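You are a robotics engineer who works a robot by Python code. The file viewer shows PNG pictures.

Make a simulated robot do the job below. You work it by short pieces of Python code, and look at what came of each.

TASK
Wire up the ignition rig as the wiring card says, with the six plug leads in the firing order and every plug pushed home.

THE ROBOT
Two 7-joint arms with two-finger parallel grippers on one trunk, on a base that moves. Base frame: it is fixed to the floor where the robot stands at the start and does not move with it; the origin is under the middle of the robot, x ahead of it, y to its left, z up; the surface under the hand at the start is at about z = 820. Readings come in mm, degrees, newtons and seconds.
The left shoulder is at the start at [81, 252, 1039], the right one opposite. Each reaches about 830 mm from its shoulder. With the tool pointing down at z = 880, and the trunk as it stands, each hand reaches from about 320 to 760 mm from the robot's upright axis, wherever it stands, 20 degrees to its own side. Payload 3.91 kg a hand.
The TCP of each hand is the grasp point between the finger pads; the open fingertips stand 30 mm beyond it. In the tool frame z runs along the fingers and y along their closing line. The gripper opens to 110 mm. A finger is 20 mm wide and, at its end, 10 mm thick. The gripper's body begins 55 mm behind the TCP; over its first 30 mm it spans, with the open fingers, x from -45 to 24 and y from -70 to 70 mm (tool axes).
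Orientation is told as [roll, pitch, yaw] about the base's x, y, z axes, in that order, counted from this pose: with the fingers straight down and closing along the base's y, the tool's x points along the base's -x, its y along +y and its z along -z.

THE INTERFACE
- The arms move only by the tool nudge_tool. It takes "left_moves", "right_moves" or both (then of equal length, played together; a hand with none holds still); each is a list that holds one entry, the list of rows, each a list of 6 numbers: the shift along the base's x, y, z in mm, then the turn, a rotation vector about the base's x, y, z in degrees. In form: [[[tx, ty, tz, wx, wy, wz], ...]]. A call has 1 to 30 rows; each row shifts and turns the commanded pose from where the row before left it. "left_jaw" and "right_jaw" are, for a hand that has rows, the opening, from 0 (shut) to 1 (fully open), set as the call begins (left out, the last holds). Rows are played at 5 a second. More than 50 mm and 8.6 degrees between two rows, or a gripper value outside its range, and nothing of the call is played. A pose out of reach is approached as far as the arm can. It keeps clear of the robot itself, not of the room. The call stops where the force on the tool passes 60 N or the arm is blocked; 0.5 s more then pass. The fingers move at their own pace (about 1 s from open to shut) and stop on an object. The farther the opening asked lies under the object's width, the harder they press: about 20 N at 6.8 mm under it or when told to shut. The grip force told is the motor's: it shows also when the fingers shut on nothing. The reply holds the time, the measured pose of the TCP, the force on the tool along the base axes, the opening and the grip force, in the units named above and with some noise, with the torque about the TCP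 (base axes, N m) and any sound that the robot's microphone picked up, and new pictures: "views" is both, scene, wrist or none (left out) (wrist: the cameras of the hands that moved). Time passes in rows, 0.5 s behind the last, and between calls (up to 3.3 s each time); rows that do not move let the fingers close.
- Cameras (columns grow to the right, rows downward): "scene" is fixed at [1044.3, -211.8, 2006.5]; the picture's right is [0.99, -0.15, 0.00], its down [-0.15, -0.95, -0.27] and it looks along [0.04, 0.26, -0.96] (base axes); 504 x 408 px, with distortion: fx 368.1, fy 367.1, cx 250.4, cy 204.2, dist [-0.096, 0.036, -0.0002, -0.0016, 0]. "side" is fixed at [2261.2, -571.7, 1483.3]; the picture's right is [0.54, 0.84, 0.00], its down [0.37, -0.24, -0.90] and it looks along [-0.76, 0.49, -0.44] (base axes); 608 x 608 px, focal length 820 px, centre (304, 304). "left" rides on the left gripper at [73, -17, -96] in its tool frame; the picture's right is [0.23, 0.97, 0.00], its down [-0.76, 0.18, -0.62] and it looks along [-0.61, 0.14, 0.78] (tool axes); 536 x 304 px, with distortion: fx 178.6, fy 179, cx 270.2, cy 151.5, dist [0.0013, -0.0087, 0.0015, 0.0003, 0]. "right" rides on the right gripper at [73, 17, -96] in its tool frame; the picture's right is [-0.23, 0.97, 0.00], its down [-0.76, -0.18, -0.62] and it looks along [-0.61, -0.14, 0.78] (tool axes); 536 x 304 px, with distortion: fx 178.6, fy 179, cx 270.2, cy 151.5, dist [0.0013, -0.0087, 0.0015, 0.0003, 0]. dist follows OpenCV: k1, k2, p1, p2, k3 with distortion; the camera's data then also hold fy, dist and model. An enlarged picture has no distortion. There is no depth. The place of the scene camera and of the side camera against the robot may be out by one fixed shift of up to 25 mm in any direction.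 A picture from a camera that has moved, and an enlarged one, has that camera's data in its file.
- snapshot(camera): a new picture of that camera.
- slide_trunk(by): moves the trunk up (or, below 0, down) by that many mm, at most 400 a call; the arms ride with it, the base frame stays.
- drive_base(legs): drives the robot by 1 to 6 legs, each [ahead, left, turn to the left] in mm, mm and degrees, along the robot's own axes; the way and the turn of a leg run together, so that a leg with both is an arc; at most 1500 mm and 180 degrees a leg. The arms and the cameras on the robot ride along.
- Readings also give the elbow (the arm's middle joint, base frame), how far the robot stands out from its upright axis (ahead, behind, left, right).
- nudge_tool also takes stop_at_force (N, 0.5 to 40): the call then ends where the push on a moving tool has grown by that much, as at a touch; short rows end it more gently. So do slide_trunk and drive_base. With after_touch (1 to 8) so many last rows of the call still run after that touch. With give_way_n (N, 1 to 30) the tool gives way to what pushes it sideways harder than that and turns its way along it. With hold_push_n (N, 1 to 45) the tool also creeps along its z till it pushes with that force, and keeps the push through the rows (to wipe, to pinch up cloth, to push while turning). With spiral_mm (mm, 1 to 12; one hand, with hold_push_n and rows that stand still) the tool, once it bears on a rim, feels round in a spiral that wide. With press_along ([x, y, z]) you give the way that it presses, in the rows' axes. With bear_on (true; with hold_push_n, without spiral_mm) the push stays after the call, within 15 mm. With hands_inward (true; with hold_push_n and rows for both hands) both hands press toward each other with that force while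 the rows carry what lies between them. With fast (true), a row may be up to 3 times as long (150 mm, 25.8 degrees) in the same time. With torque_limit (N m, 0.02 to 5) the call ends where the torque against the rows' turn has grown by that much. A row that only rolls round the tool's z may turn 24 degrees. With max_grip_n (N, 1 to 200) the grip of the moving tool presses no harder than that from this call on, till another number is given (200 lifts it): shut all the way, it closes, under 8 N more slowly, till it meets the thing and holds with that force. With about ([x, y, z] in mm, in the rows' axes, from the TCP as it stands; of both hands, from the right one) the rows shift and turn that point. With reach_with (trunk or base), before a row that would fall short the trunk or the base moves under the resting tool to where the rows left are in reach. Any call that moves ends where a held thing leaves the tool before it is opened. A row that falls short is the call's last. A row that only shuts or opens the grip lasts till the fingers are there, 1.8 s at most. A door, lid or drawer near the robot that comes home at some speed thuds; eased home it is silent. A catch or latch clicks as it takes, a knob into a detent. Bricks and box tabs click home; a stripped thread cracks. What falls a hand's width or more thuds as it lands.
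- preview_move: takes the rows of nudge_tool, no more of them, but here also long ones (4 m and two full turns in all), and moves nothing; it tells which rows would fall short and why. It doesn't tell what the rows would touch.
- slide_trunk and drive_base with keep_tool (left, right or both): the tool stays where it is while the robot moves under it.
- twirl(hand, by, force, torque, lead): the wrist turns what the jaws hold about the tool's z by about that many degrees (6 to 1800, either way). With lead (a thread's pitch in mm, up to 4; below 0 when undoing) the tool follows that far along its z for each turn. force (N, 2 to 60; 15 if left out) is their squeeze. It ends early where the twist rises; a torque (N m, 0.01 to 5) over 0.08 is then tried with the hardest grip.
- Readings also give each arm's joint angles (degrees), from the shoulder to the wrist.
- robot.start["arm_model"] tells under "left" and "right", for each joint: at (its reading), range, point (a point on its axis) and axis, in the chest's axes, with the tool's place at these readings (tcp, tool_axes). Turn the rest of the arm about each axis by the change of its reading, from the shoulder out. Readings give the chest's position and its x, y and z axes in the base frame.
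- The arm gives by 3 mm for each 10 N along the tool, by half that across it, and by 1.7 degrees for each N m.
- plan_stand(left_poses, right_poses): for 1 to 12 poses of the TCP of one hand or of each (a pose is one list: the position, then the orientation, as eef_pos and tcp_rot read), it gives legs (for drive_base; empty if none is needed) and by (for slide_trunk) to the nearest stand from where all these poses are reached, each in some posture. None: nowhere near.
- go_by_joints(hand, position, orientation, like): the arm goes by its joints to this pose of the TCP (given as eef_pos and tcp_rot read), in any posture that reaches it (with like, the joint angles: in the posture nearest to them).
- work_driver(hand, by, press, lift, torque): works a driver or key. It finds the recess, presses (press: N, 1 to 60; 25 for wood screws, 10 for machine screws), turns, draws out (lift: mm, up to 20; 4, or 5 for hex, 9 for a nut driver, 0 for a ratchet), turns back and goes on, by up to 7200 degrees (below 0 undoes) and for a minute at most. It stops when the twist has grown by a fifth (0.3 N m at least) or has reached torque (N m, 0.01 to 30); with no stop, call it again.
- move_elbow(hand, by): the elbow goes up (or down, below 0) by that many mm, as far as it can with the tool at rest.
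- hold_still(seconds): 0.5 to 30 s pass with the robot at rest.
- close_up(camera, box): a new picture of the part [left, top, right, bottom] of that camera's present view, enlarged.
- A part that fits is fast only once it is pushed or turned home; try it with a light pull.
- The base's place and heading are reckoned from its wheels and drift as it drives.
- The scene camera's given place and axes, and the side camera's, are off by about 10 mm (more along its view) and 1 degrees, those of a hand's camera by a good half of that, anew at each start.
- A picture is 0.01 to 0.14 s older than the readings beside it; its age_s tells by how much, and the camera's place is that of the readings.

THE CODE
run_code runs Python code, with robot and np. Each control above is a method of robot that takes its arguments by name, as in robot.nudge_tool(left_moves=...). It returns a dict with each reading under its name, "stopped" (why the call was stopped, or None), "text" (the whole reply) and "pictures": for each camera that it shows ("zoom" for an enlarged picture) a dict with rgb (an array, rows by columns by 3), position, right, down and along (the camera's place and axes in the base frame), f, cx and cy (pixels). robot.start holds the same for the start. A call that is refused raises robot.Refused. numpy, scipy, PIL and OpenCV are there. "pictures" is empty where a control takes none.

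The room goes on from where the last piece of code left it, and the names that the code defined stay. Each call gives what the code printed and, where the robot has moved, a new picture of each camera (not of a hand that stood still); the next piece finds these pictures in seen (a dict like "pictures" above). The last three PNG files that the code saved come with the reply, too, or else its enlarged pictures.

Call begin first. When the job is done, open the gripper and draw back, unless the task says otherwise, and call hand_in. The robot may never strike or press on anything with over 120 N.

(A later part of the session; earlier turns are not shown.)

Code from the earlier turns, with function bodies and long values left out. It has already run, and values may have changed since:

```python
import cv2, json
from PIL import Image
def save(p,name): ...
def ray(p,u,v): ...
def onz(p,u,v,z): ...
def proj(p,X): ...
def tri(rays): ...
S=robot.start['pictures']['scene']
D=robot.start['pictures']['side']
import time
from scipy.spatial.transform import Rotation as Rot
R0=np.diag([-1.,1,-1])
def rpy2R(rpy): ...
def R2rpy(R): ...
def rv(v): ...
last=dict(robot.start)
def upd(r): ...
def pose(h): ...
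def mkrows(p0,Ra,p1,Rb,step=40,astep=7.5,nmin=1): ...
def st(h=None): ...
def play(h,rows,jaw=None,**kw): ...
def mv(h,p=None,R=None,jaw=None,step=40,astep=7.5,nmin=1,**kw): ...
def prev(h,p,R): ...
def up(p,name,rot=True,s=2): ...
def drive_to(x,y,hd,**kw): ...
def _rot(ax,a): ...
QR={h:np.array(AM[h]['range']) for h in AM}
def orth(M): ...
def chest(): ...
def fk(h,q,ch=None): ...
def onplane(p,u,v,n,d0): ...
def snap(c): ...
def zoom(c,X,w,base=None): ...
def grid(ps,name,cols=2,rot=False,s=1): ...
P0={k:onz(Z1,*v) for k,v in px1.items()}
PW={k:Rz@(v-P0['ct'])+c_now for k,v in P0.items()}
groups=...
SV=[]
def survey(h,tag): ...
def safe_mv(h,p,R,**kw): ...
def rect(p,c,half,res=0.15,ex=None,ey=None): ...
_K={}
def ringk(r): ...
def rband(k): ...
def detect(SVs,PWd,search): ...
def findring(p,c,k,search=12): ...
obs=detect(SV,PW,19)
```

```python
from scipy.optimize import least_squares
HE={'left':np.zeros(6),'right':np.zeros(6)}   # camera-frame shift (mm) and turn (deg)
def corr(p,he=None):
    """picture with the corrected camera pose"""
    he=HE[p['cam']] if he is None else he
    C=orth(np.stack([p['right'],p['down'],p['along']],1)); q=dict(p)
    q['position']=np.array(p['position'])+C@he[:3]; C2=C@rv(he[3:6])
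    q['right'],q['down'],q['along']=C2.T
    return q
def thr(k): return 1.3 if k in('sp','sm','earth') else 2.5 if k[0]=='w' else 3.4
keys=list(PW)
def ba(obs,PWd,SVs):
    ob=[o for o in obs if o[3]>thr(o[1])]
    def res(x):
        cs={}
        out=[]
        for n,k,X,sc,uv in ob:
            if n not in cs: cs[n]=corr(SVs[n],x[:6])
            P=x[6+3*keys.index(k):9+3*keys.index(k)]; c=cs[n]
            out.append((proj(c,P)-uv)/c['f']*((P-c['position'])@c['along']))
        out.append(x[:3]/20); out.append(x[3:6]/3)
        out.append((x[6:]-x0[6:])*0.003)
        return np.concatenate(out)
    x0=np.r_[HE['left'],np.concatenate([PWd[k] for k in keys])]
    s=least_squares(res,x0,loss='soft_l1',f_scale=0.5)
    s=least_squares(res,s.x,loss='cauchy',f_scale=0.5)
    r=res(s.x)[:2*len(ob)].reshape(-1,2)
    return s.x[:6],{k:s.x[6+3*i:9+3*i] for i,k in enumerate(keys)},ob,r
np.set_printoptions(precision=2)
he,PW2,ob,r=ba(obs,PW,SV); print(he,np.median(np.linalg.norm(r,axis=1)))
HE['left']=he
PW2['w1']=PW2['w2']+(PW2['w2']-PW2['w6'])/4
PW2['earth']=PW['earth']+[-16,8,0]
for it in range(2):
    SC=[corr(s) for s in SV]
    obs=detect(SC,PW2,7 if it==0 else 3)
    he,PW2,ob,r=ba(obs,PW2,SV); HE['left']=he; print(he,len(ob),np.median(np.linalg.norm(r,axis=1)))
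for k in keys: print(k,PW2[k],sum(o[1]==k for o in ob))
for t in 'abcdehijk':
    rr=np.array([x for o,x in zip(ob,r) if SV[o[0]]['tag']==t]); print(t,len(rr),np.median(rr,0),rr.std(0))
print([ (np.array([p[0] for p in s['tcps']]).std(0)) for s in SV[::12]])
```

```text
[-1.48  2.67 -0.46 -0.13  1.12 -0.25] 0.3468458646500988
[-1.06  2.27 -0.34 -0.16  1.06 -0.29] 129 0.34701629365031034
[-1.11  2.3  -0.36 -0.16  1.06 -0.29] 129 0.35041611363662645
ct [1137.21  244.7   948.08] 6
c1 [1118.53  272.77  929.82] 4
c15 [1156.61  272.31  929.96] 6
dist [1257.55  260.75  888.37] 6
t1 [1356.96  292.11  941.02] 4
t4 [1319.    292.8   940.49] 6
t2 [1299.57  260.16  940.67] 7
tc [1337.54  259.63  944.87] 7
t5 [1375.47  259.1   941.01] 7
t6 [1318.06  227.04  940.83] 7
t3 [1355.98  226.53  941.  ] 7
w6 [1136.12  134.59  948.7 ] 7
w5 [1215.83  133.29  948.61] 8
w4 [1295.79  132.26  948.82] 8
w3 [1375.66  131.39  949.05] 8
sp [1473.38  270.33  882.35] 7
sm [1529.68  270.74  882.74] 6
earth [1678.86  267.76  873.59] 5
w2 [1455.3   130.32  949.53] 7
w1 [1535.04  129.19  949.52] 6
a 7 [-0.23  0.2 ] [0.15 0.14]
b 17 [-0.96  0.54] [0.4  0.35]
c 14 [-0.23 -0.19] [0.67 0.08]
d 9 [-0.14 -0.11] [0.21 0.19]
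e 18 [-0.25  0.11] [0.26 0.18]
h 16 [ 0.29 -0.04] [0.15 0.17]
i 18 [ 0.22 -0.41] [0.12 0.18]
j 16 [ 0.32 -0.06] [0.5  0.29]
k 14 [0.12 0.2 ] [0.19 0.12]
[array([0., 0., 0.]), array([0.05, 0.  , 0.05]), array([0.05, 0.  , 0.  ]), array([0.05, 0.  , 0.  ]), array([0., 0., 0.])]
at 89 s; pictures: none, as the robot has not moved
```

```python
# refine with per-pose offsets
tags=sorted(set(s['tag'] for s in SV))
def res(x):
    out=[];cs={}
    for n,k,X,sc,uv in ob:
        if n not in cs:
            c=corr(SV[n],x[:6]); c['position']=c['position']+x[66+3*tags.index(SV[n]['tag']):][:3]; cs[n]=c
        P=x[6+3*keys.index(k):9+3*keys.index(k)]; c=cs[n]
        out.append((proj(c,P)-uv)/c['f']*((P-c['position'])@c['along'])/0.15)
    out.append(x[66:]/0.5); out.append(x[:3]/5); out.append(x[3:6]/1)
    return np.concatenate(out)
s=least_squares(res,np.r_[HE['left'],np.concatenate([PW2[k] for k in keys]),np.zeros(3*len(tags))],loss='soft_l1')
HE['left']=s.x[:6]; RIG={k:s.x[6+3*i:9+3*i].copy() for i,k in enumerate(keys)}; PW=dict(RIG)
print(HE['left'],np.median(abs(res(s.x)))*0.15); print(s.x[66:].reshape(-1,3).T)
print({k:np.round(v,1).tolist() for k,v in RIG.items()})
mv('left',np.array([1300,450,1260]),rpy2R([0,0,-91]))
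nL=len(SV)
for tag,p,rpy in [('A',[980,330,1120],[0,-12,-60]),('B',[1000,330,1080],[22,-10,-91]),('C',[1060,290,1090],[10,-25,-60]),('D',[1050,380,1150],[0,-10,-20]),('E',[1000,330,1130],[25,-5,-130]),('F',[1080,400,1130],[0,0,-91])]:
    if safe_mv('right',p,rpy2R(rpy)): survey('right',tag)
st()
```

```text
[-0.77  2.78 -0.26 -0.12  0.98 -0.26] 0.049379921583882054
[[-0.01 -0.29 -0.35 -0.35 -0.28  0.46  0.2   0.18  0.58]
 [ 0.02 -0.63  0.13  0.13 -0.29 -0.17  0.46  0.28 -0.06]
 [ 0.29  0.04 -0.03 -0.01 -0.26  0.17 -0.26 -0.1   0.16]]
{'ct': [1137.5, 244.5, 948.7], 'c1': [1118.9, 272.6, 930.6], 'c15': [1156.9, 272.1, 930.7], 'dist': [1257.8, 260.7, 889.1], 't1': [1357.1, 291.9, 941.4], 't4': [1319.2, 292.6, 941.3], 't2': [1299.7, 260.0, 941.2], 'tc': [1337.6, 259.4, 945.2], 't5': [1375.6, 258.8, 941.2], 't6': [1318.1, 226.9, 941.2], 't3': [1356.0, 226.3, 941.2], 'w6': [1135.8, 134.4, 948.8], 'w5': [1215.8, 133.3, 949.0], 'w4': [1295.7, 132.2, 949.1], 'w3': [1375.5, 131.0, 949.1], 'sp': [1472.8, 270.0, 883.0], 'sm': [1529.6, 270.3, 882.7], 'earth': [1683.5, 266.6, 869.3], 'w2': [1455.4, 129.6, 949.1], 'w1': [1535.6, 128.2, 948.8]}
  mv err 4.5 0.4
A [ 981.   331.3 1119.9] ['coil', 'dist', 'cap', 'sup', 'earth', 'w65', 'w43', 'w21']
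B [ 998.9  331.4 1080.2] ['coil', 'dist', 'cap', 'sup', 'w65', 'w43', 'w21']
C [1060.2  288.9 1088.4] ['coil', 'dist', 'cap', 'sup', 'earth', 'w65', 'w43', 'w21']
D [1049.6  379.4 1149.8] ['coil', 'dist', 'cap', 'sup', 'w65', 'w43']
E [ 998.3  328.5 1131.3] ['coil', 'w65']
F [1081.3  400.7 1132.2] ['coil', 'dist', 'cap', 'sup', 'w65', 'w43', 'w21']
left p [1297.4  447.7 1262.4] rpy [ -0.5   0.1 -91. ] F [ 0.3  0.4 -0.5] gap 110.0 gf 0.1 q [ 128.   54.  -91.  101.  111. -108.   49.] el [1508.  653. 1348.]
right p [1081.3  400.7 1132.2] rpy [  0.3   0.  -91. ] F [-0.5  0.3 -0.1] gap 109.9 gf 0.2 q [ 119.   -5. -103.   68.  113.  -84.   70.] el [ 806.  539. 1345.]
base [1002.2, 864.2, -90.5] trunk [-500.0, 14.0] out [512.0, 280.0, 573.0, 312.0] t 115.9
at 116 s; pictures: scene, right, left, side, 264_zoom.png, 265_zoom.png, 266_zoom.png
```

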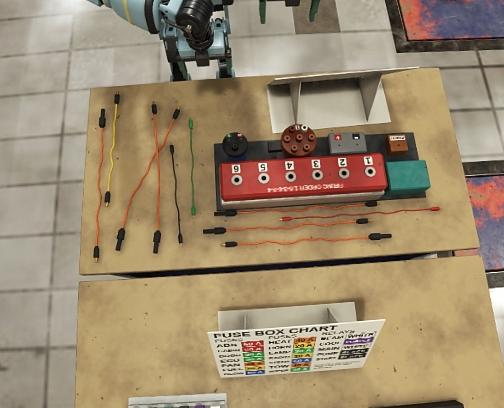

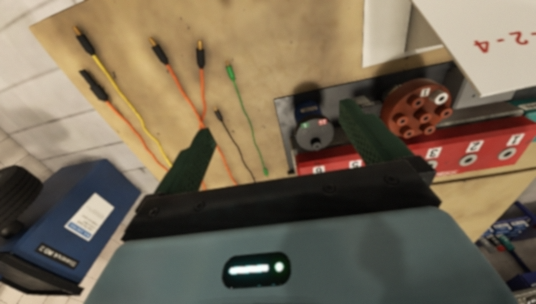

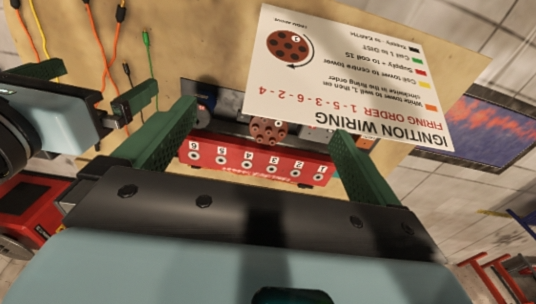

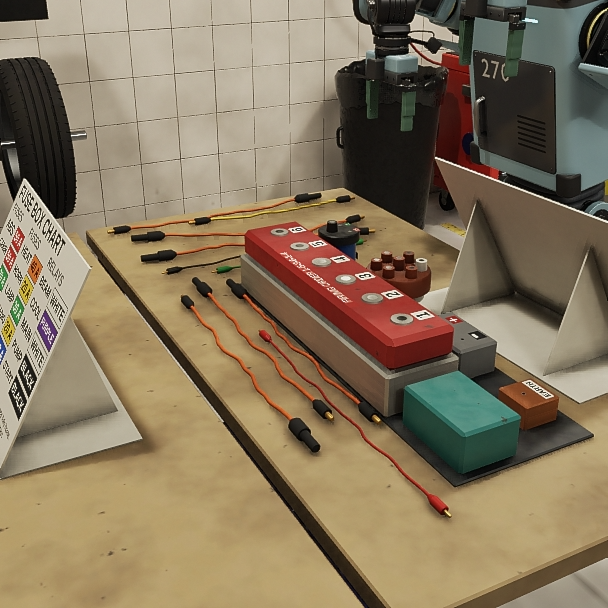

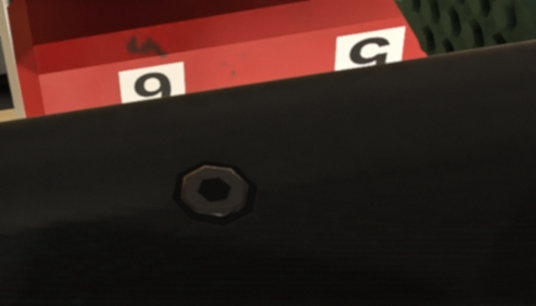

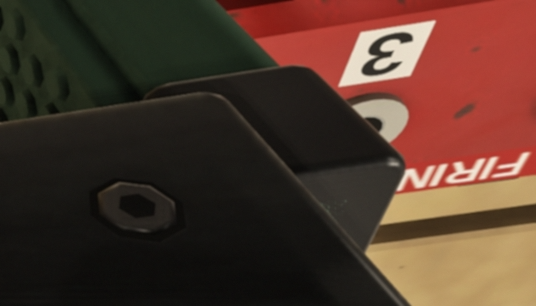

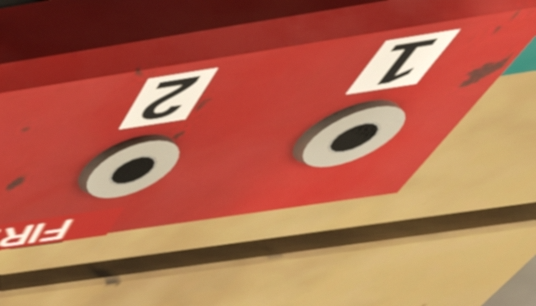

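```python
def blank(): Image.fromarray(np.zeros((8,8,3),np.uint8)).save('z.png')
SR=SV[nL:]
def fit_cam(SS,he0,search,prior=(5,1),peroff=True):
    he=he0.copy()
    for sr in search:
        o=[x for x in detect([corr(s,he) for s in SS],RIG,sr) if x[3]>thr(x[1])*0.8 and x[1]!='earth']
        tg=sorted(set(s['tag'] for s in SS))
        def res(x):
            out=[];cs={}
            for n,k,X,sc,uv in o:
                if n not in cs:
                    c=corr(SS[n],x[:6]); c['position']=c['position']+x[6+3*tg.index(SS[n]['tag']):][:3]; cs[n]=c
                P=RIG[k]; c=cs[n]
                out.append((proj(c,P)-uv)/c['f']*((P-c['position'])@c['along'])/0.2)
            out.append(x[6:]/0.5); out.append(x[:3]/prior[0]); out.append(x[3:6]/prior[1])
            return np.concatenate(out)
        s=least_squares(res,np.r_[he,np.zeros(3*len(tg))],loss='soft_l1'); s=least_squares(res,s.x,loss='cauchy'); he=s.x[:6]
        print(he,len(o),np.median(abs(res(s.x)))*0.2)
    print(s.x[6:].reshape(-1,3).T)
    return he
HE['right']=fit_cam(SR,np.zeros(6),[14,5,3])
# fixed cameras: map the reported pose into the present frame first, then fit
def rigid2d(A,B):
    a=A.mean(0);b=B.mean(0);H=(A-a)[:,:2].T@(B-b)[:,:2]
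    th=np.arctan2(H[0,1]-H[1,0],H[0,0]+H[1,1]); R=_rot([0,0,1],th); t=b-R@a; t[2]=0
    return R,t
Rs,ts=rigid2d(np.array([P0[k] for k in keys]),np.array([RIG[k] for k in keys]))
FIX={}
for c,pp in (('scene',S),('side',D)):
    C=orth(np.stack([pp['right'],pp['down'],pp['along']],1)); FIX[c]=(Rs@pp['position']+ts,Rs@C)
def fixd(p,c):
    q=dict(p); q['position']=FIX[c][0].copy(); q['right'],q['down'],q['along']=FIX[c][1].T; q['cam']=c; return q
def fzoom(c,X,w):
    b=fixd(S if c=='scene' else D,c); return fixd(zoom(c,X,w,b),c)
mv('right',np.array([760,480,1240]),rpy2R([0,0,-91]))
for c in ('scene','side'):
    SS=[]
    for g,ks in groups.items():
        z=fzoom(c,np.mean([RIG[k] for k in ks],0),84 if c=='scene' else 110); z['g']=g; z['tag']='x'; SS.append(z)
    o=detect(SS,RIG,18)
    print(c,' | '.join('%s %.0f %.0f s%.1f'%(k,*(X-RIG[k])[:2],sc) for n,k,X,sc,uv in o))
    globals()['SS_'+c]=SS
blank()
```

```text
[ -1.96   4.74 -13.62   0.09  -0.07  -0.41] 80 0.07906297382620395
[ -1.95   4.62 -13.63   0.08  -0.07  -0.4 ] 79 0.07625124449047754
[ -2.12   4.39 -13.49   0.06  -0.05  -0.4 ] 79 0.0726285212954101
[[ 0.29 -0.64  0.91  1.34 -0.18 -0.13]
 [-0.19  0.93  0.22  2.38  0.3   0.12]
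 [-0.53  0.32  0.86  0.08 -0.89 -1.43]]
scene ct -6 -1 s8.6 | c1 -7 -1 s10.8 | c15 -6 1 s11.2 | dist -2 4 s10.1 | t1 -0 9 s8.2 | t2 -1 5 s7.8 | t3 2 6 s7.7 | t4 -1 7 s7.9 | t5 2 8 s8.5 | t6 1 5 s7.9 | tc 0 7 s8.2 | sp 5 -11 s8.8 | sm 11 -10 s8.5 | earth 6 -8 s9.6 | w6 -3 -5 s5.0 | w5 -0 -2 s4.7 | w4 2 0 s5.0 | w3 5 3 s5.4 | w2 8 6 s5.0 | w1 11 9 s5.4
side ct -16 -9 s5.1 | c1 16 8 s2.3 | c15 -16 -8 s5.3 | dist -11 10 s1.1 | t1 -16 -2 s6.4 | t2 14 2 s7.1 | t3 -14 -2 s6.3 | t4 -16 -3 s6.2 | t5 -15 -1 s5.6 | t6 -14 -4 s6.7 | tc -15 -3 s6.9 | sp -15 2 s1.7 | sm -15 4 s1.3 | earth -16 3 s3.3 | w6 -12 -10 s3.6 | w5 -12 -7 s3.5 | w4 -11 -5 s5.6 | w3 -11 -2 s6.3 | w2 -11 0 s2.8 | w1 -12 3 s3.1
at 119 s; pictures: scene, right, side, z.png
```

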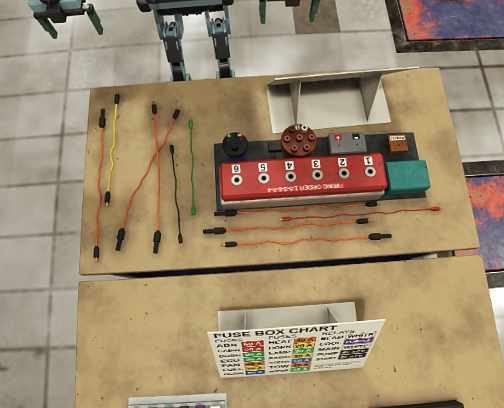

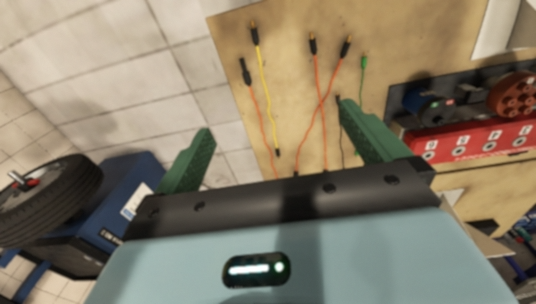

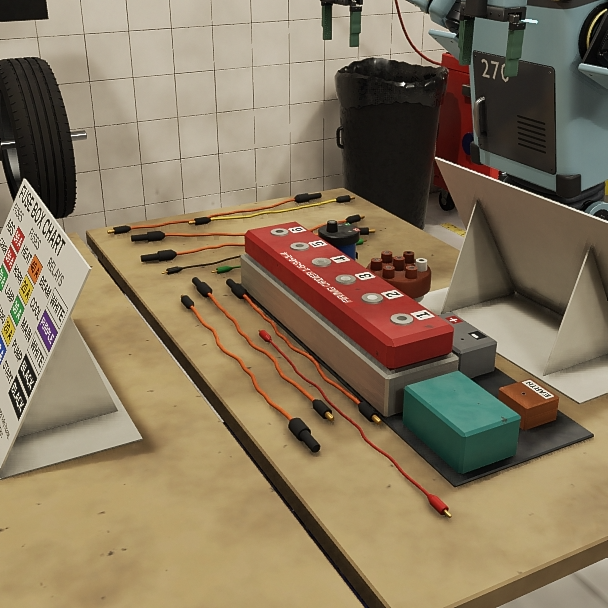

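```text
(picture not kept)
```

```python
def fit_fixed(c,SS):
    he=np.zeros(6)
    for sr in (18,5,3):
        o=[x for x in detect([corr(s,he) for s in SS],RIG,sr) if x[3]>2.6 and x[1]!='earth']
        def res(x):
            out=[]
            for n,k,X,sc,uv in o:
                cc=corr(SS[n],x);P=RIG[k]
                out.append((proj(cc,P)-uv)/cc['f']*((P-cc['position'])@cc['along'])/0.3)
            out.append(x[:3]/30); out.append(x[3:]/1.5)
            return np.concatenate(out)
        s=least_squares(res,he,loss='soft_l1'); s=least_squares(res,s.x,loss='cauchy'); he=s.x
    print(c,he,len(o),np.median(abs(res(he)))*0.3)
    q=corr(SS[0],he); FIX[c]=(q['position'],np.stack([q['right'],q['down'],q['along']],1))
fit_fixed('scene',SS_scene); fit_fixed('side',SS_side)
ze=[fzoom('scene',RIG['earth'],84),fzoom('side',RIG['earth'],110)]
rr=[]
for z in ze:
    X,sc=findring(z,RIG['earth'],'earth',14); rr.append(ray(z,*proj(z,X))); print(X,sc)
print('earth',tri(rr))
Sf=fixd(S,'scene'); Df=fixd(D,'side')
for n,(a,b) in dict(cardtopL=((270,81),(436,158)),tablecorner=((91,89),(343,187)),tb=((79,275),(86,231))).items():
    print(n,tri([ray(Sf,*a),ray(Df,*b)]))
def draw(p,pts,col=(255,0,255),lines=False,r=3):
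    im=p['rgb'].copy() if isinstance(p,dict) and 'ov' not in p else p['ov']
    uv=np.atleast_2d(proj(p,pts))
    if lines: cv2.polylines(im,[np.round(uv*8).astype(np.int32)],False,col,1,cv2.LINE_AA,3)
    else:
        for u,v in uv:
            if abs(u)<1e4 and abs(v)<1e4: cv2.circle(im,(int(u*8),int(v*8)),r*8,col,1,cv2.LINE_AA,3)
    p['ov']=im; return im
ims=[]
for h in ('left','right'):
    p,R=pose(h); b=corr(dict(snap(h),cam=h))
    print(h,'cam in tool',R.T@(b['position']-p))
    for sy in (-1,1):
        z=corr(zoom(h,p+R@[0,55*sy,15],130,b))
        g=last[h+'_finger_gap']/2
        ims.append(draw(z,[p+R@np.array(v) for v in ([10,g*sy,0],[10,g*sy,30],[-10,g*sy,30],[-10,g*sy,0])],lines=True))
grid(ims,'a.png')
```

```text
scene [  3.6  -18.7   33.22  -0.68  -0.25   1.85] 19 0.06052204407138808
side [-24.63   3.61   3.01   0.05   1.4    0.8 ] 16 0.06375394689955091
[1676.09  264.26  869.35] 4.933411598205566
[1680.41  262.44  869.35] 3.124230146408081
earth (array([1677.38,  265.51,  866.73]), [0.12120882251280668, 0.12120882251292274])
cardtopL (array([1254.89,  381.41, 1078.49]), [5.103043147285117, 5.103043147285228])
tablecorner (array([624.24, 576.46, 821.97]), [1.2978427235509862, 1.297842723550777])
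tb (array([607.94, -96.23, 816.45]), [0.8873219893860623, 0.8873219893860618])
left cam in tool [ 71.97 -16.81 -95.87]
right cam in tool [  77.07   15.63 -108.32]
at 119 s; pictures: a.png
```

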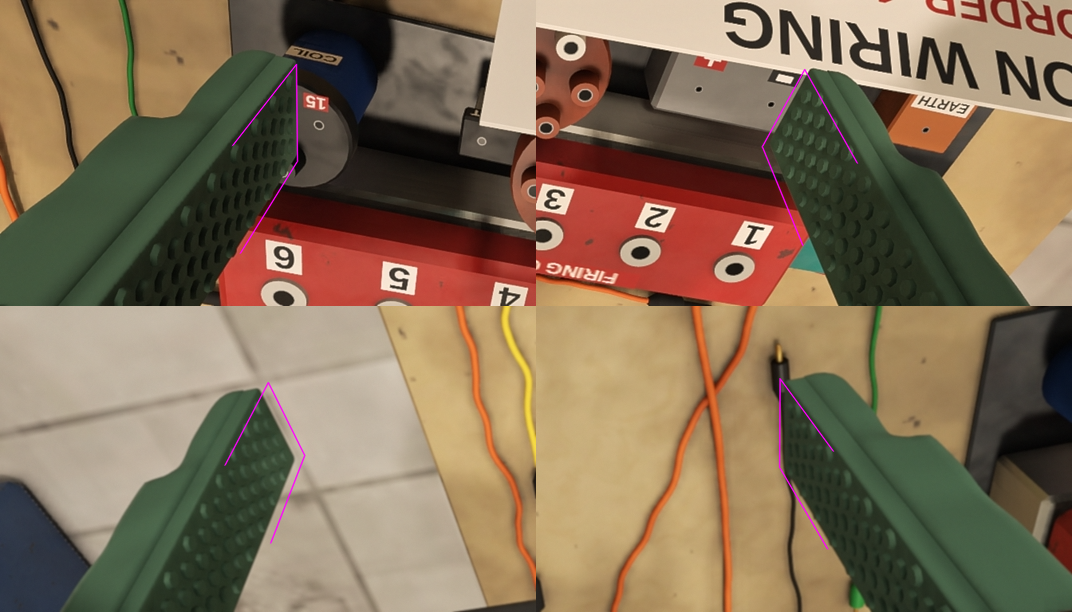

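```python
p,R=pose('right'); b=corr(dict(snap('right'),cam='right'))
ft=[]
for sy,uvs in ((-1,((263,84),(295,152))),(1,((246,76),(245,160)))):
    z=zoom('right',p+R@[0,55*sy,15],130,b)
    ft+= [(z,p+R@[10,55*sy,30],uvs[0]),(z,p+R@[-10,55*sy,30],uvs[1])]
o=[x for x in detect([corr(s) for s in SR],RIG,4) if x[3]>thr(x[1])*0.8 and x[1]!='earth']
tg=sorted(set(s['tag'] for s in SR))
def res(x):
    out=[];cs={}
    for n,k,X,sc,uv in o:
        if n not in cs:
            c=corr(SR[n],x[:6]); c['position']=c['position']+x[6+3*tg.index(SR[n]['tag']):][:3]; cs[n]=c
        P=RIG[k]; c=cs[n]
        out.append((proj(c,P)-uv)/c['f']*((P-c['position'])@c['along'])/0.2)
    for z,P,uv in ft:
        c=corr(z,x[:6]); out.append((proj(c,P)-uv)/2)
    out.append(x[6:]/1.0)
    return np.concatenate(out)
s=least_squares(res,np.r_[HE['right'],np.zeros(3*len(tg))],loss='soft_l1'); print(s.x[:6]); print(s.x[6:].reshape(-1,3).T, res(s.x)[2*len(o):2*len(o)+8]*2)
HE['right']=s.x[:6]
RIG['earth']=np.array([1677.4,265.5,866.7]); PW=dict(RIG)
for n,uv in dict(g1=(190.5,124),k1=(171.5,149),o2=(176,114),o3=(155,109),y1=(116.5,99),o1=(102,119),g2=(193,211),k2=(180,238)).items(): print(n,onz(Sf,*uv,826))
safe_mv('right',[900,360,1040],rpy2R([0,0,-91]))
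b=corr(dict(snap('right'),cam='right'))
ims=[];ZZ=[]
for uv in ((190.5,124),(171.5,149),(176,114),(102,119)):
    X=onz(Sf,*uv,826); z=corr(zoom('right',X,90,b)); ZZ.append((z,X))
    im,ok=rect(z,X,(25,45),0.15); ims.append(im)
grid(ims,'a.png',cols=4)
```

```text
[ -1.73   3.7  -12.71   0.06  -0.06  -0.41]
[[-0.   -1.45  0.27  1.12 -0.65 -0.36]
 [-0.17  1.2   0.38  2.16  0.79  0.04]
 [ 0.48  1.28  1.76  1.09 -0.12 -0.5 ]] [ 1.76 -5.36  6.59 -0.24 -2.37 -1.45 -1.93  3.5 ]
g1 [986.91 394.26 826.  ]
k1 [918.91 305.75 826.  ]
o2 [937.11 438.07 826.  ]
o3 [862.75 465.19 826.  ]
y1 [722.61 520.11 826.  ]
o1 [672.39 444.54 826.  ]
g2 [984.21  81.74 826.  ]
k2 [939.11  -3.63 826.  ]
at 121 s; pictures: scene, right, side, a.png
```

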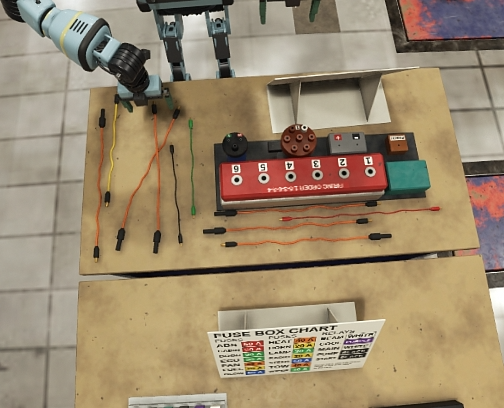

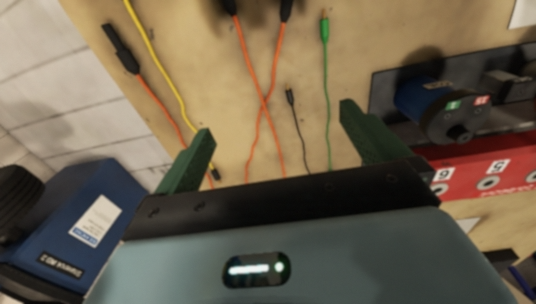

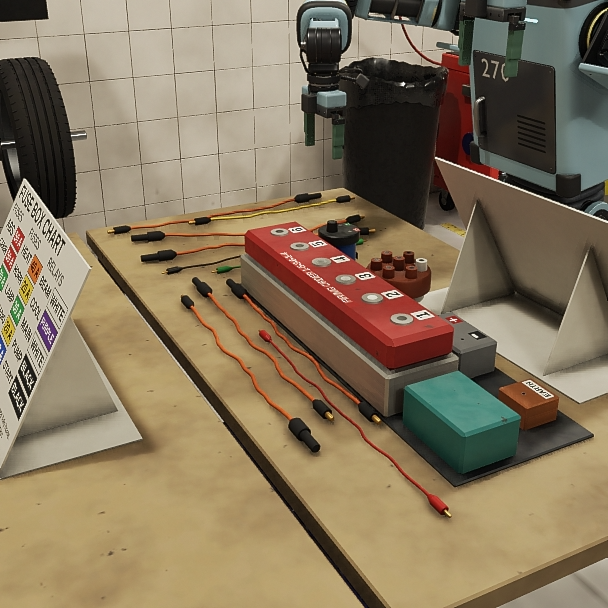

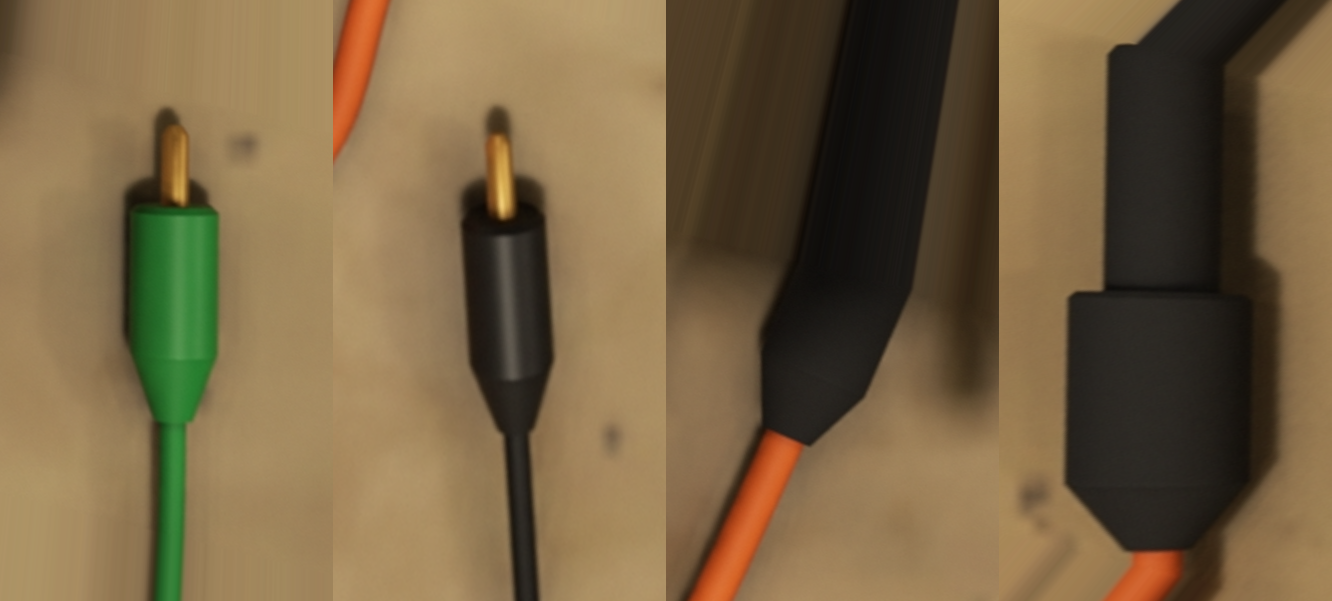

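```python
mv('right',np.array([700,560,1200]),rpy2R([0,0,-91]))
ims=[]
for uv,zz in (((96.5,254),829),((107,199),829),((157,242),831),((180,238),826)):
    X=onz(Sf,*uv,zz); z=fzoom('scene',X,84); im,ok=rect(z,X,(25,45),0.15); im=im.copy()
    for k in range(0,600,67): im[k,:12]=255
    ims.append(im)
grid(ims,'a.png',cols=4)
def topmap(name,x0=560,x1=2000,y0=-130,y1=620,z=826,res=1.25,tiles=True):
    c=np.array([(x0+x1)/2,(y0+y1)/2,z]); half=((x1-x0)/2,(y1-y0)/2)
    b=fixd(snap('scene'),'scene'); im,ok=rect(b,c,half,res); im=im.copy()
    uv=proj(b,[[x,y,z] for x in (x0,x1) for y in (y0,y1)]); l,t=np.maximum(uv.min(0),0); r_,bt=np.minimum(uv.max(0),[504,408])
    w=max(84,min(250,504*res/3.3))
    for l0 in np.arange(l,r_,w*0.9):
        for t0 in np.arange(t,bt,w*408/504*0.9):
            l1=min(l0,504-w); t1=min(t0,408-w*408/504)
            zz=fixd(robot.close_up(camera='scene',box=[float(l1),float(t1),float(l1+w),float(t1+w*408/504)])['pictures']['zoom'],'scene')
            i2,ok=rect(zz,c,half,res); ok=cv2.erode(ok.astype(np.uint8),np.ones((5,5)))>0; im[ok]=i2[ok]
    H,W=im.shape[:2]; step=100 if x1-x0>500 else 50
    for x in range(int(np.ceil(x0/step))*step,int(x1),step):
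        u=int(round((x-c[0])/res))+W//2; im[::6,u]=(0,255,255); cv2.putText(im,str(x),(u+2,12),0,0.4,(0,0,255),1,cv2.LINE_AA)
    for y in range(int(np.ceil(y0/step))*step,int(y1),step):
        v=int(round((c[1]-y)/res))+H//2
        if v<H: im[v,::6]=(0,255,255); cv2.putText(im,str(y),(2,v-2),0,0.4,(0,0,255),1,cv2.LINE_AA)
    Image.fromarray(im).save(name); return im
topmap('b.png');
```

```text
at 123 s; pictures: scene, right, side, a.png, b.png
```

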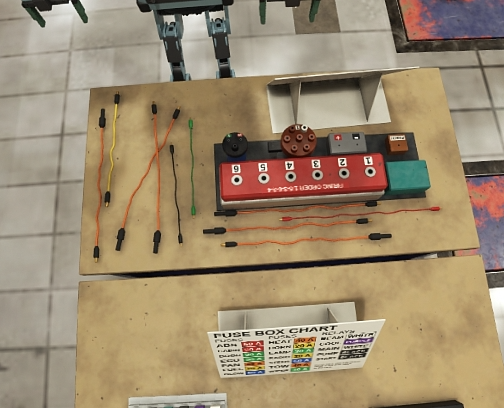

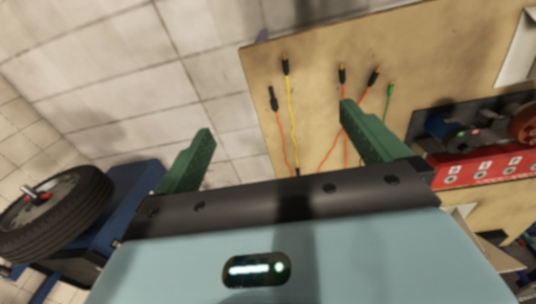

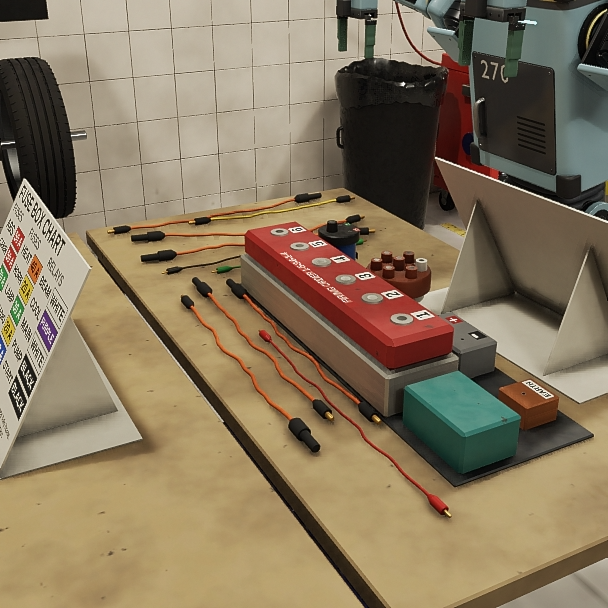

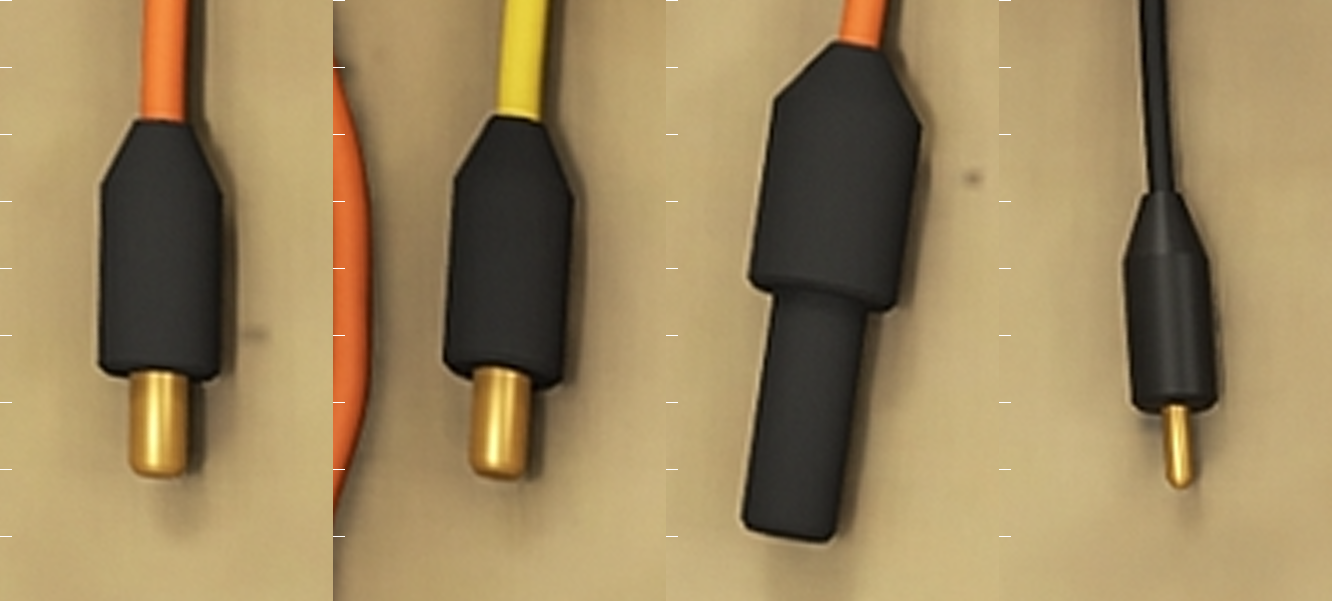

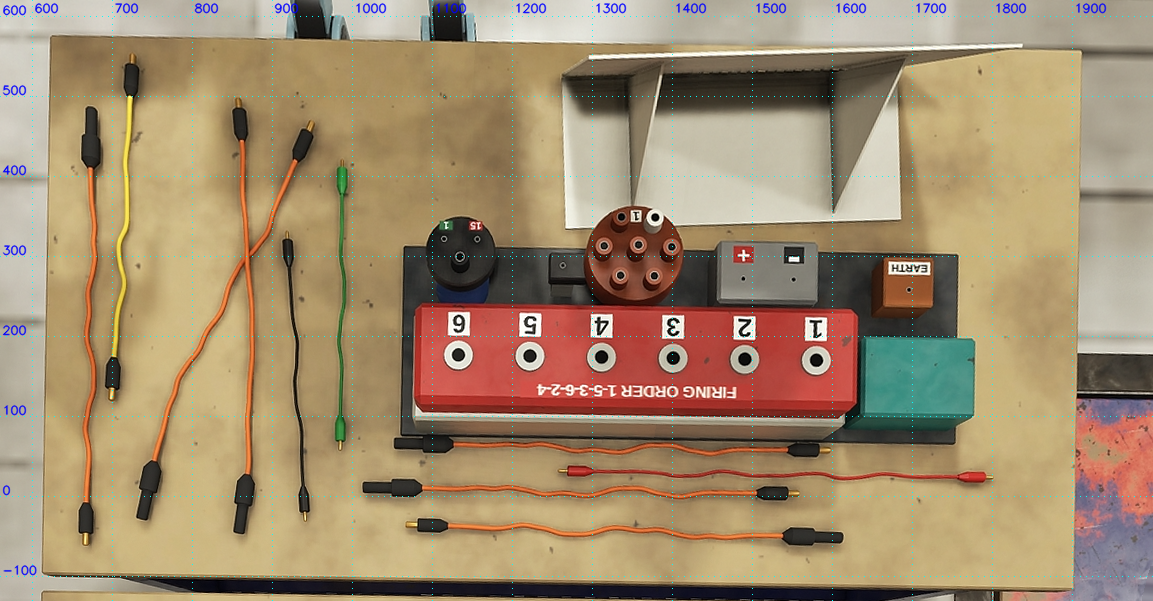

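```python
ZT=820.
# rig-aligned boxes in frame W (the reckoning frame of the survey)
YR=np.radians(-0.85); RR=_rot([0,0,1],YR); C0=np.array([1337.6,259.4,0])
def toR(P): return (P-C0)@RR+C0
def fromR(P): return (P-C0)@RR.T+C0
BOX=dict(plate=(1063,1757,72,310,820,826),grey=(1078,1597,76,190,820,903),red=(1086,1590,84,180,900,947),distb=(1243,1290,244,276,868,889),
 supply=(1443,1560,238,308,820,883),earth=(1646,1710,240,302,820,867),teal=(1606,1750,76,188,820,880),cardbase=(1264,1686,338,530,820,824))
CYL=dict(coil=(1137.5,256,37,820,931),ct=(1137.5,244.5,10,820,949),cap=(1337.6,259.4,57,820,927))
for k in ('t1','t2','t3','t4','t5','t6','tc'): CYL[k]=(RIG[k][0],RIG[k][1],11,900,RIG[k][2])
def boxedges(b):
    x0,x1,y0,y1,z0,z1=b
    return [fromR(np.array([[x0,y0,z],[x1,y0,z],[x1,y1,z],[x0,y1,z],[x0,y0,z]],float)) for z in (z0,z1)]
for n,(a,b) in dict(cardtopL=((270,81),(436,158))).items(): pass
zs=fzoom('side',[1420,220,900],400); zc=fzoom('scene',[1400,280,900],250)
bl=corr(dict(snap('left'),cam='left')); zl=corr(zoom('left',[1420,400,960],300,bl))
CARD=np.array([[1263,526,822],[1683,536,822],[1680,386,1080],[1260,376,1080],[1263,526,822]],float)
for z in (zs,zc,zl):
    z.pop('ov',None)
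    for b in BOX.values():
        for e in boxedges(b)[1:]: draw(z,e,(0,255,255),True)
    for cx,cy,r,z0,z1 in CYL.values():
        t=np.linspace(0,2*np.pi,30); draw(z,np.c_[cx+r*np.cos(t),cy+r*np.sin(t),0*t+z1],(255,255,0),True)
    draw(z,CARD,(255,0,255),True)
grid([zs['ov']],'a.png',s=1.5); grid([zc['ov']],'b.png',s=2); grid([zl['ov']],'c.png',s=2)
```

```text
at 123 s; pictures: a.png
```

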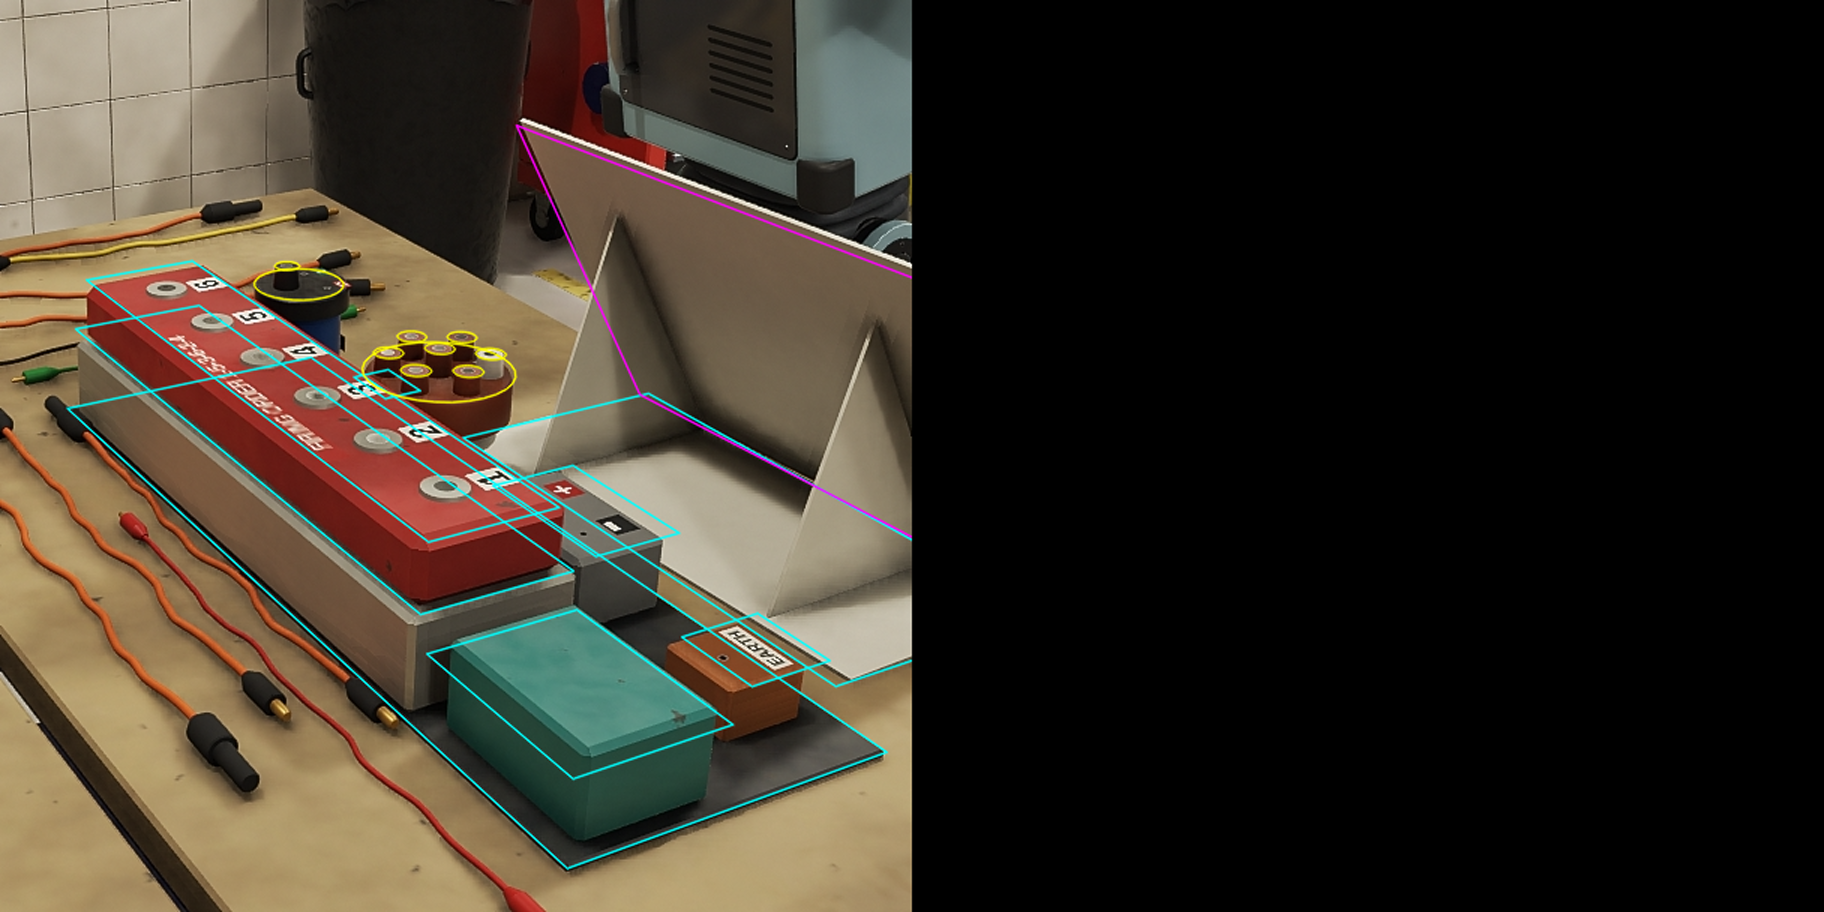

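```python
_grid=grid
def grid(ps,name,cols=2,rot=False,s=1): _grid(ps,name,min(cols,len(ps)),rot,s)
grid([zl['ov']],'c.png',s=1.5)
# frame bookkeeping: odom = TR @ W + TT
TR=np.eye(3); TT=np.zeros(3)
def w2o(P): return np.array(P,float)@TR.T+TT
def o2w(P): return (np.array(P,float)-TT)@TR
def poseW(h):
    p,R=pose(h); return o2w(p),TR.T@R
def chestW():
    p,R=chest(); return o2w(p),TR.T@R
def baseW():
    x,y,hd=last['robot x, y, heading']; p=o2w([x,y,0]); return p[0],p[1],hd-np.degrees(np.arctan2(TR[1,0],TR[0,0]))
def boxsd(P,b):
    c=np.array([b[0]+b[1],b[2]+b[3],b[4]+b[5]])/2; hh=np.array([b[1]-b[0],b[3]-b[2],b[5]-b[4]])/2
    q=abs(P-c)-hh; return np.linalg.norm(np.maximum(q,0),axis=1)+np.minimum(q.max(1),0)
def cylsd(P,c):
    q=np.stack([np.hypot(P[:,0]-c[0],P[:,1]-c[1])-c[2],abs(P[:,2]-(c[3]+c[4])/2)-(c[4]-c[3])/2],1)
    return np.linalg.norm(np.maximum(q,0),axis=1)+np.minimum(q.max(1),0)
def platesd(P,o,e1,e2,l1,l2,t):
    n=np.cross(e1,e2); Q=np.stack([(P-o)@e1,(P-o)@e2,(P-o)@n],1); return boxsd(Q,(0,l1,0,l2,-t,t))
def unit(v): v=np.array(v,float); return v/np.linalg.norm(v)
ce1=unit(CARD[1]-CARD[0]); ce2=unit(CARD[3]-CARD[0]-ce1*((CARD[3]-CARD[0])@ce1))
PLUGGED={}   # socket -> (radius,height)
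def envsd(P,names=False):
    Q=toR(P); d={k:boxsd(Q,b) for k,b in BOX.items()}
    d.update({k:cylsd(P,c) for k,c in CYL.items()})
    d['table']=boxsd(Q,(608,1912,-900,566,780,ZT))
    d['card']=platesd(P,CARD[0]-4*ce1,ce1,ce2,428,307,4)
    for x in (1348,1601):
        d['sup%d'%x]=platesd(P,np.array([x,352.,822]),np.array([0,1.,0]),np.array([0,0,1.]),175,200,3)
        nn=unit([0,-200,62]); d['sup%d'%x]=np.maximum(d['sup%d'%x],np.maximum((P-[x,352,822])@nn,(P-CARD[0])@unit(np.cross(ce2,ce1))))
    d['fuse']=boxsd(P,(1000,1560,-520,-250,820,1100))
    for k,(r,hh) in PLUGGED.items(): d['P'+k]=cylsd(P,(RIG[k][0],RIG[k][1],r,RIG[k][2],RIG[k][2]+hh))
    M=np.stack(list(d.values()),1)
    if names: return M.min(1),[list(d)[i] for i in M.argmin(1)]
    return M.min(1)
def boxpts(x0,x1,y0,y1,z0,z1,st=12):
    g=[np.linspace(a,b,max(2,int(np.ceil((b-a)/st))+1)) for a,b in ((x0,x1),(y0,y1),(z0,z1))]
    P=np.stack(np.meshgrid(*g),-1).reshape(-1,3)
    on=sum((np.isclose(P[:,i],g[i][0])|np.isclose(P[:,i],g[i][-1])).astype(int) for i in range(3))
    return P[on>=1]
def handpts(h,gap):
    s=-1 if h=='left' else 1; g=gap/2
    F=np.vstack([boxpts(-10,10,g,g+10,8,30,6),boxpts(-10,10,-g-10,-g,8,30,6)])
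    B=np.vstack([boxpts(-12,12,g,g+15,-52,8),boxpts(-12,12,-g-15,-g,-52,8),boxpts(-24,24,-62,62,-105,-52,16),boxpts(-45,-24,-22,22,-105,-60),boxpts(66,102,s*17-26,s*17+26,-130,-88,16)])
    return F,B
def clear(h,p,R,gap=30,q=None,ch=None):
    F,B=handpts(h,gap); out={}
    for n,P in (('fing',F),('body',B)):
        d,nm=envsd(P@R.T+p,True); i=d.argmin(); out[n]=(round(float(d[i]),1),nm[i])
    C=[p-R[:,2]*125,p-R[:,2]*190]; r=[38,50]
    if q is not None:
        pts=fk(h,q,ch)[2]; w,e,s=pts[5],pts[3],pts[1]
        for t,rr in ((0.3,60),(0.42,60),(0.55,56),(0.7,45),(0.85,45),(1,52)): C.append(w+(e-w)*t); r.append(rr)
        for t in (0.25,0.5,0.75): C.append(e+(s-e)*t); r.append(55)
    d,nm=envsd(np.array(C),True); d=d-np.array(r); i=d.argmin(); out['arm']=(round(float(d[i]),1),nm[i],int(i))
    return out
def ik(h,p,R,q0,ch,it=60,null=0.0):
    q=np.array(q0,float); lo,hi=QR[h].T; lo=lo+2; hi=hi-2
    for k in range(it):
        pp,RR_,pts,axs=fk(h,q,ch)
        e=np.r_[p-pp,200*Rot.from_matrix(R@RR_.T).as_rotvec()]
        if np.linalg.norm(e)<0.5 and (null==0 or k>8): return q,True
        J=np.vstack([np.cross(axs,pp-pts).T,200*axs.T])
        n=np.linalg.norm(e); e=e*min(1,120/n)
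        Wt=np.ones(7)
        for _ in range(2):
            Jw=J*Wt; Ji=Jw.T@np.linalg.inv(Jw@Jw.T+15**2*np.eye(6)); dq=np.degrees(Wt*(Ji@e))
            if null and k<it-10: dq+=null*Wt*((np.eye(7)-Ji@Jw)@(-(((q-(lo+hi)/2)/((hi-lo)/2))**3)*20))
            bad=((q+dq<lo)&(q<=lo+.01))|((q+dq>hi)&(q>=hi-.01))
            if not bad.any(): break
            Wt[bad]=0
        q=np.clip(q+dq,lo,hi)
    return q,False
def chest_at(x,y,hd,z):
    f=(1252-z)/203; pit=np.radians(10.3+23.3*f); fx=-6+71*f
    Rb=_rot([0,0,1],np.radians(hd)); return np.array([x,y,0])+Rb@[fx,0,z],Rb@_rot([0,1,0],pit)
def toolR(az,el,roll=0):
    """tool z toward azimuth az, el degrees below level; roll 0: camera under/behind, 180: camera on top"""
    return _rot([0,0,1],np.radians(az))@_rot([0,1,0],np.radians(el-90))@R0@_rot([0,0,1],np.radians(roll))
rng=np.random.default_rng(0)
def iks(h,p,R,ch,n=12):
    out=[]
    for i in range(n):
        q0=np.array([100,35,-80,70,rng.uniform(-150,150),rng.uniform(-100,100),rng.uniform(-150,150)])+np.r_[rng.normal(0,15,4),0,0,0]
        q,ok=ik(h,p,R,q0,ch,null=0.5)
        if ok and all(abs(q-o)[4:].max()>40 for o in out): out.append(q)
    return out
t=time.time(); ch=chest_at(850,800,-80,1160)
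Rp=toolR(-90,28,180); pp=np.array([984,112,844.])
for q in iks('left',pp,Rp,ch): print(np.round(q),np.round(fk('left',q,ch)[2][3]),clear('left',pp,Rp,30,q,ch))
Ri=toolR(-30,62,0); pi_=RIG['dist']+[0,0,17]-Ri@[-7,0,24]
for q in iks('left',pi_,Ri,ch): print(np.round(q),np.round(fk('left',q,ch)[2][3]),clear('left',pi_,Ri,18,q,ch))
print(time.time()-t)
```

```text
[  81.    8.  -80.   63.    3.  -46. -106.] [1176.  514.  994.] {'fing': (1.1, 'table'), 'body': (9.6, 'table'), 'arm': (39.5, 'coil', 2)}
[ 106.    2. -129.   63. -162.   41.  114.] [1151.  471. 1108.] {'fing': (1.1, 'table'), 'body': (9.6, 'table'), 'arm': (44.7, 'table', 0)}
[ 56. -13. -20.  63. 162.  41.  21.] [1056.  579.  907.] {'fing': (1.1, 'table'), 'body': (9.6, 'table'), 'arm': (35.6, 'table', 7)}
[  61.  -14.   11.   91.  141.  104. -151.] [1073.  557.  925.] {'fing': (3.8, 'distb'), 'body': (17.4, 'cap'), 'arm': (53.4, 'table', 7)}
[ 96.  40. -78.  91.  51. -96.  98.] [1339.  569. 1087.] {'fing': (3.8, 'distb'), 'body': (17.4, 'cap'), 'arm': (-13.4, 'card', 3)}
[ 128.   34. -126.   91. -104.   71.  -70.] [1318.  550. 1220.] {'fing': (3.8, 'distb'), 'body': (17.4, 'cap'), 'arm': (6.2, 'card', 2)}
0.5352222919464111
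at 123 s; pictures: c.png
```

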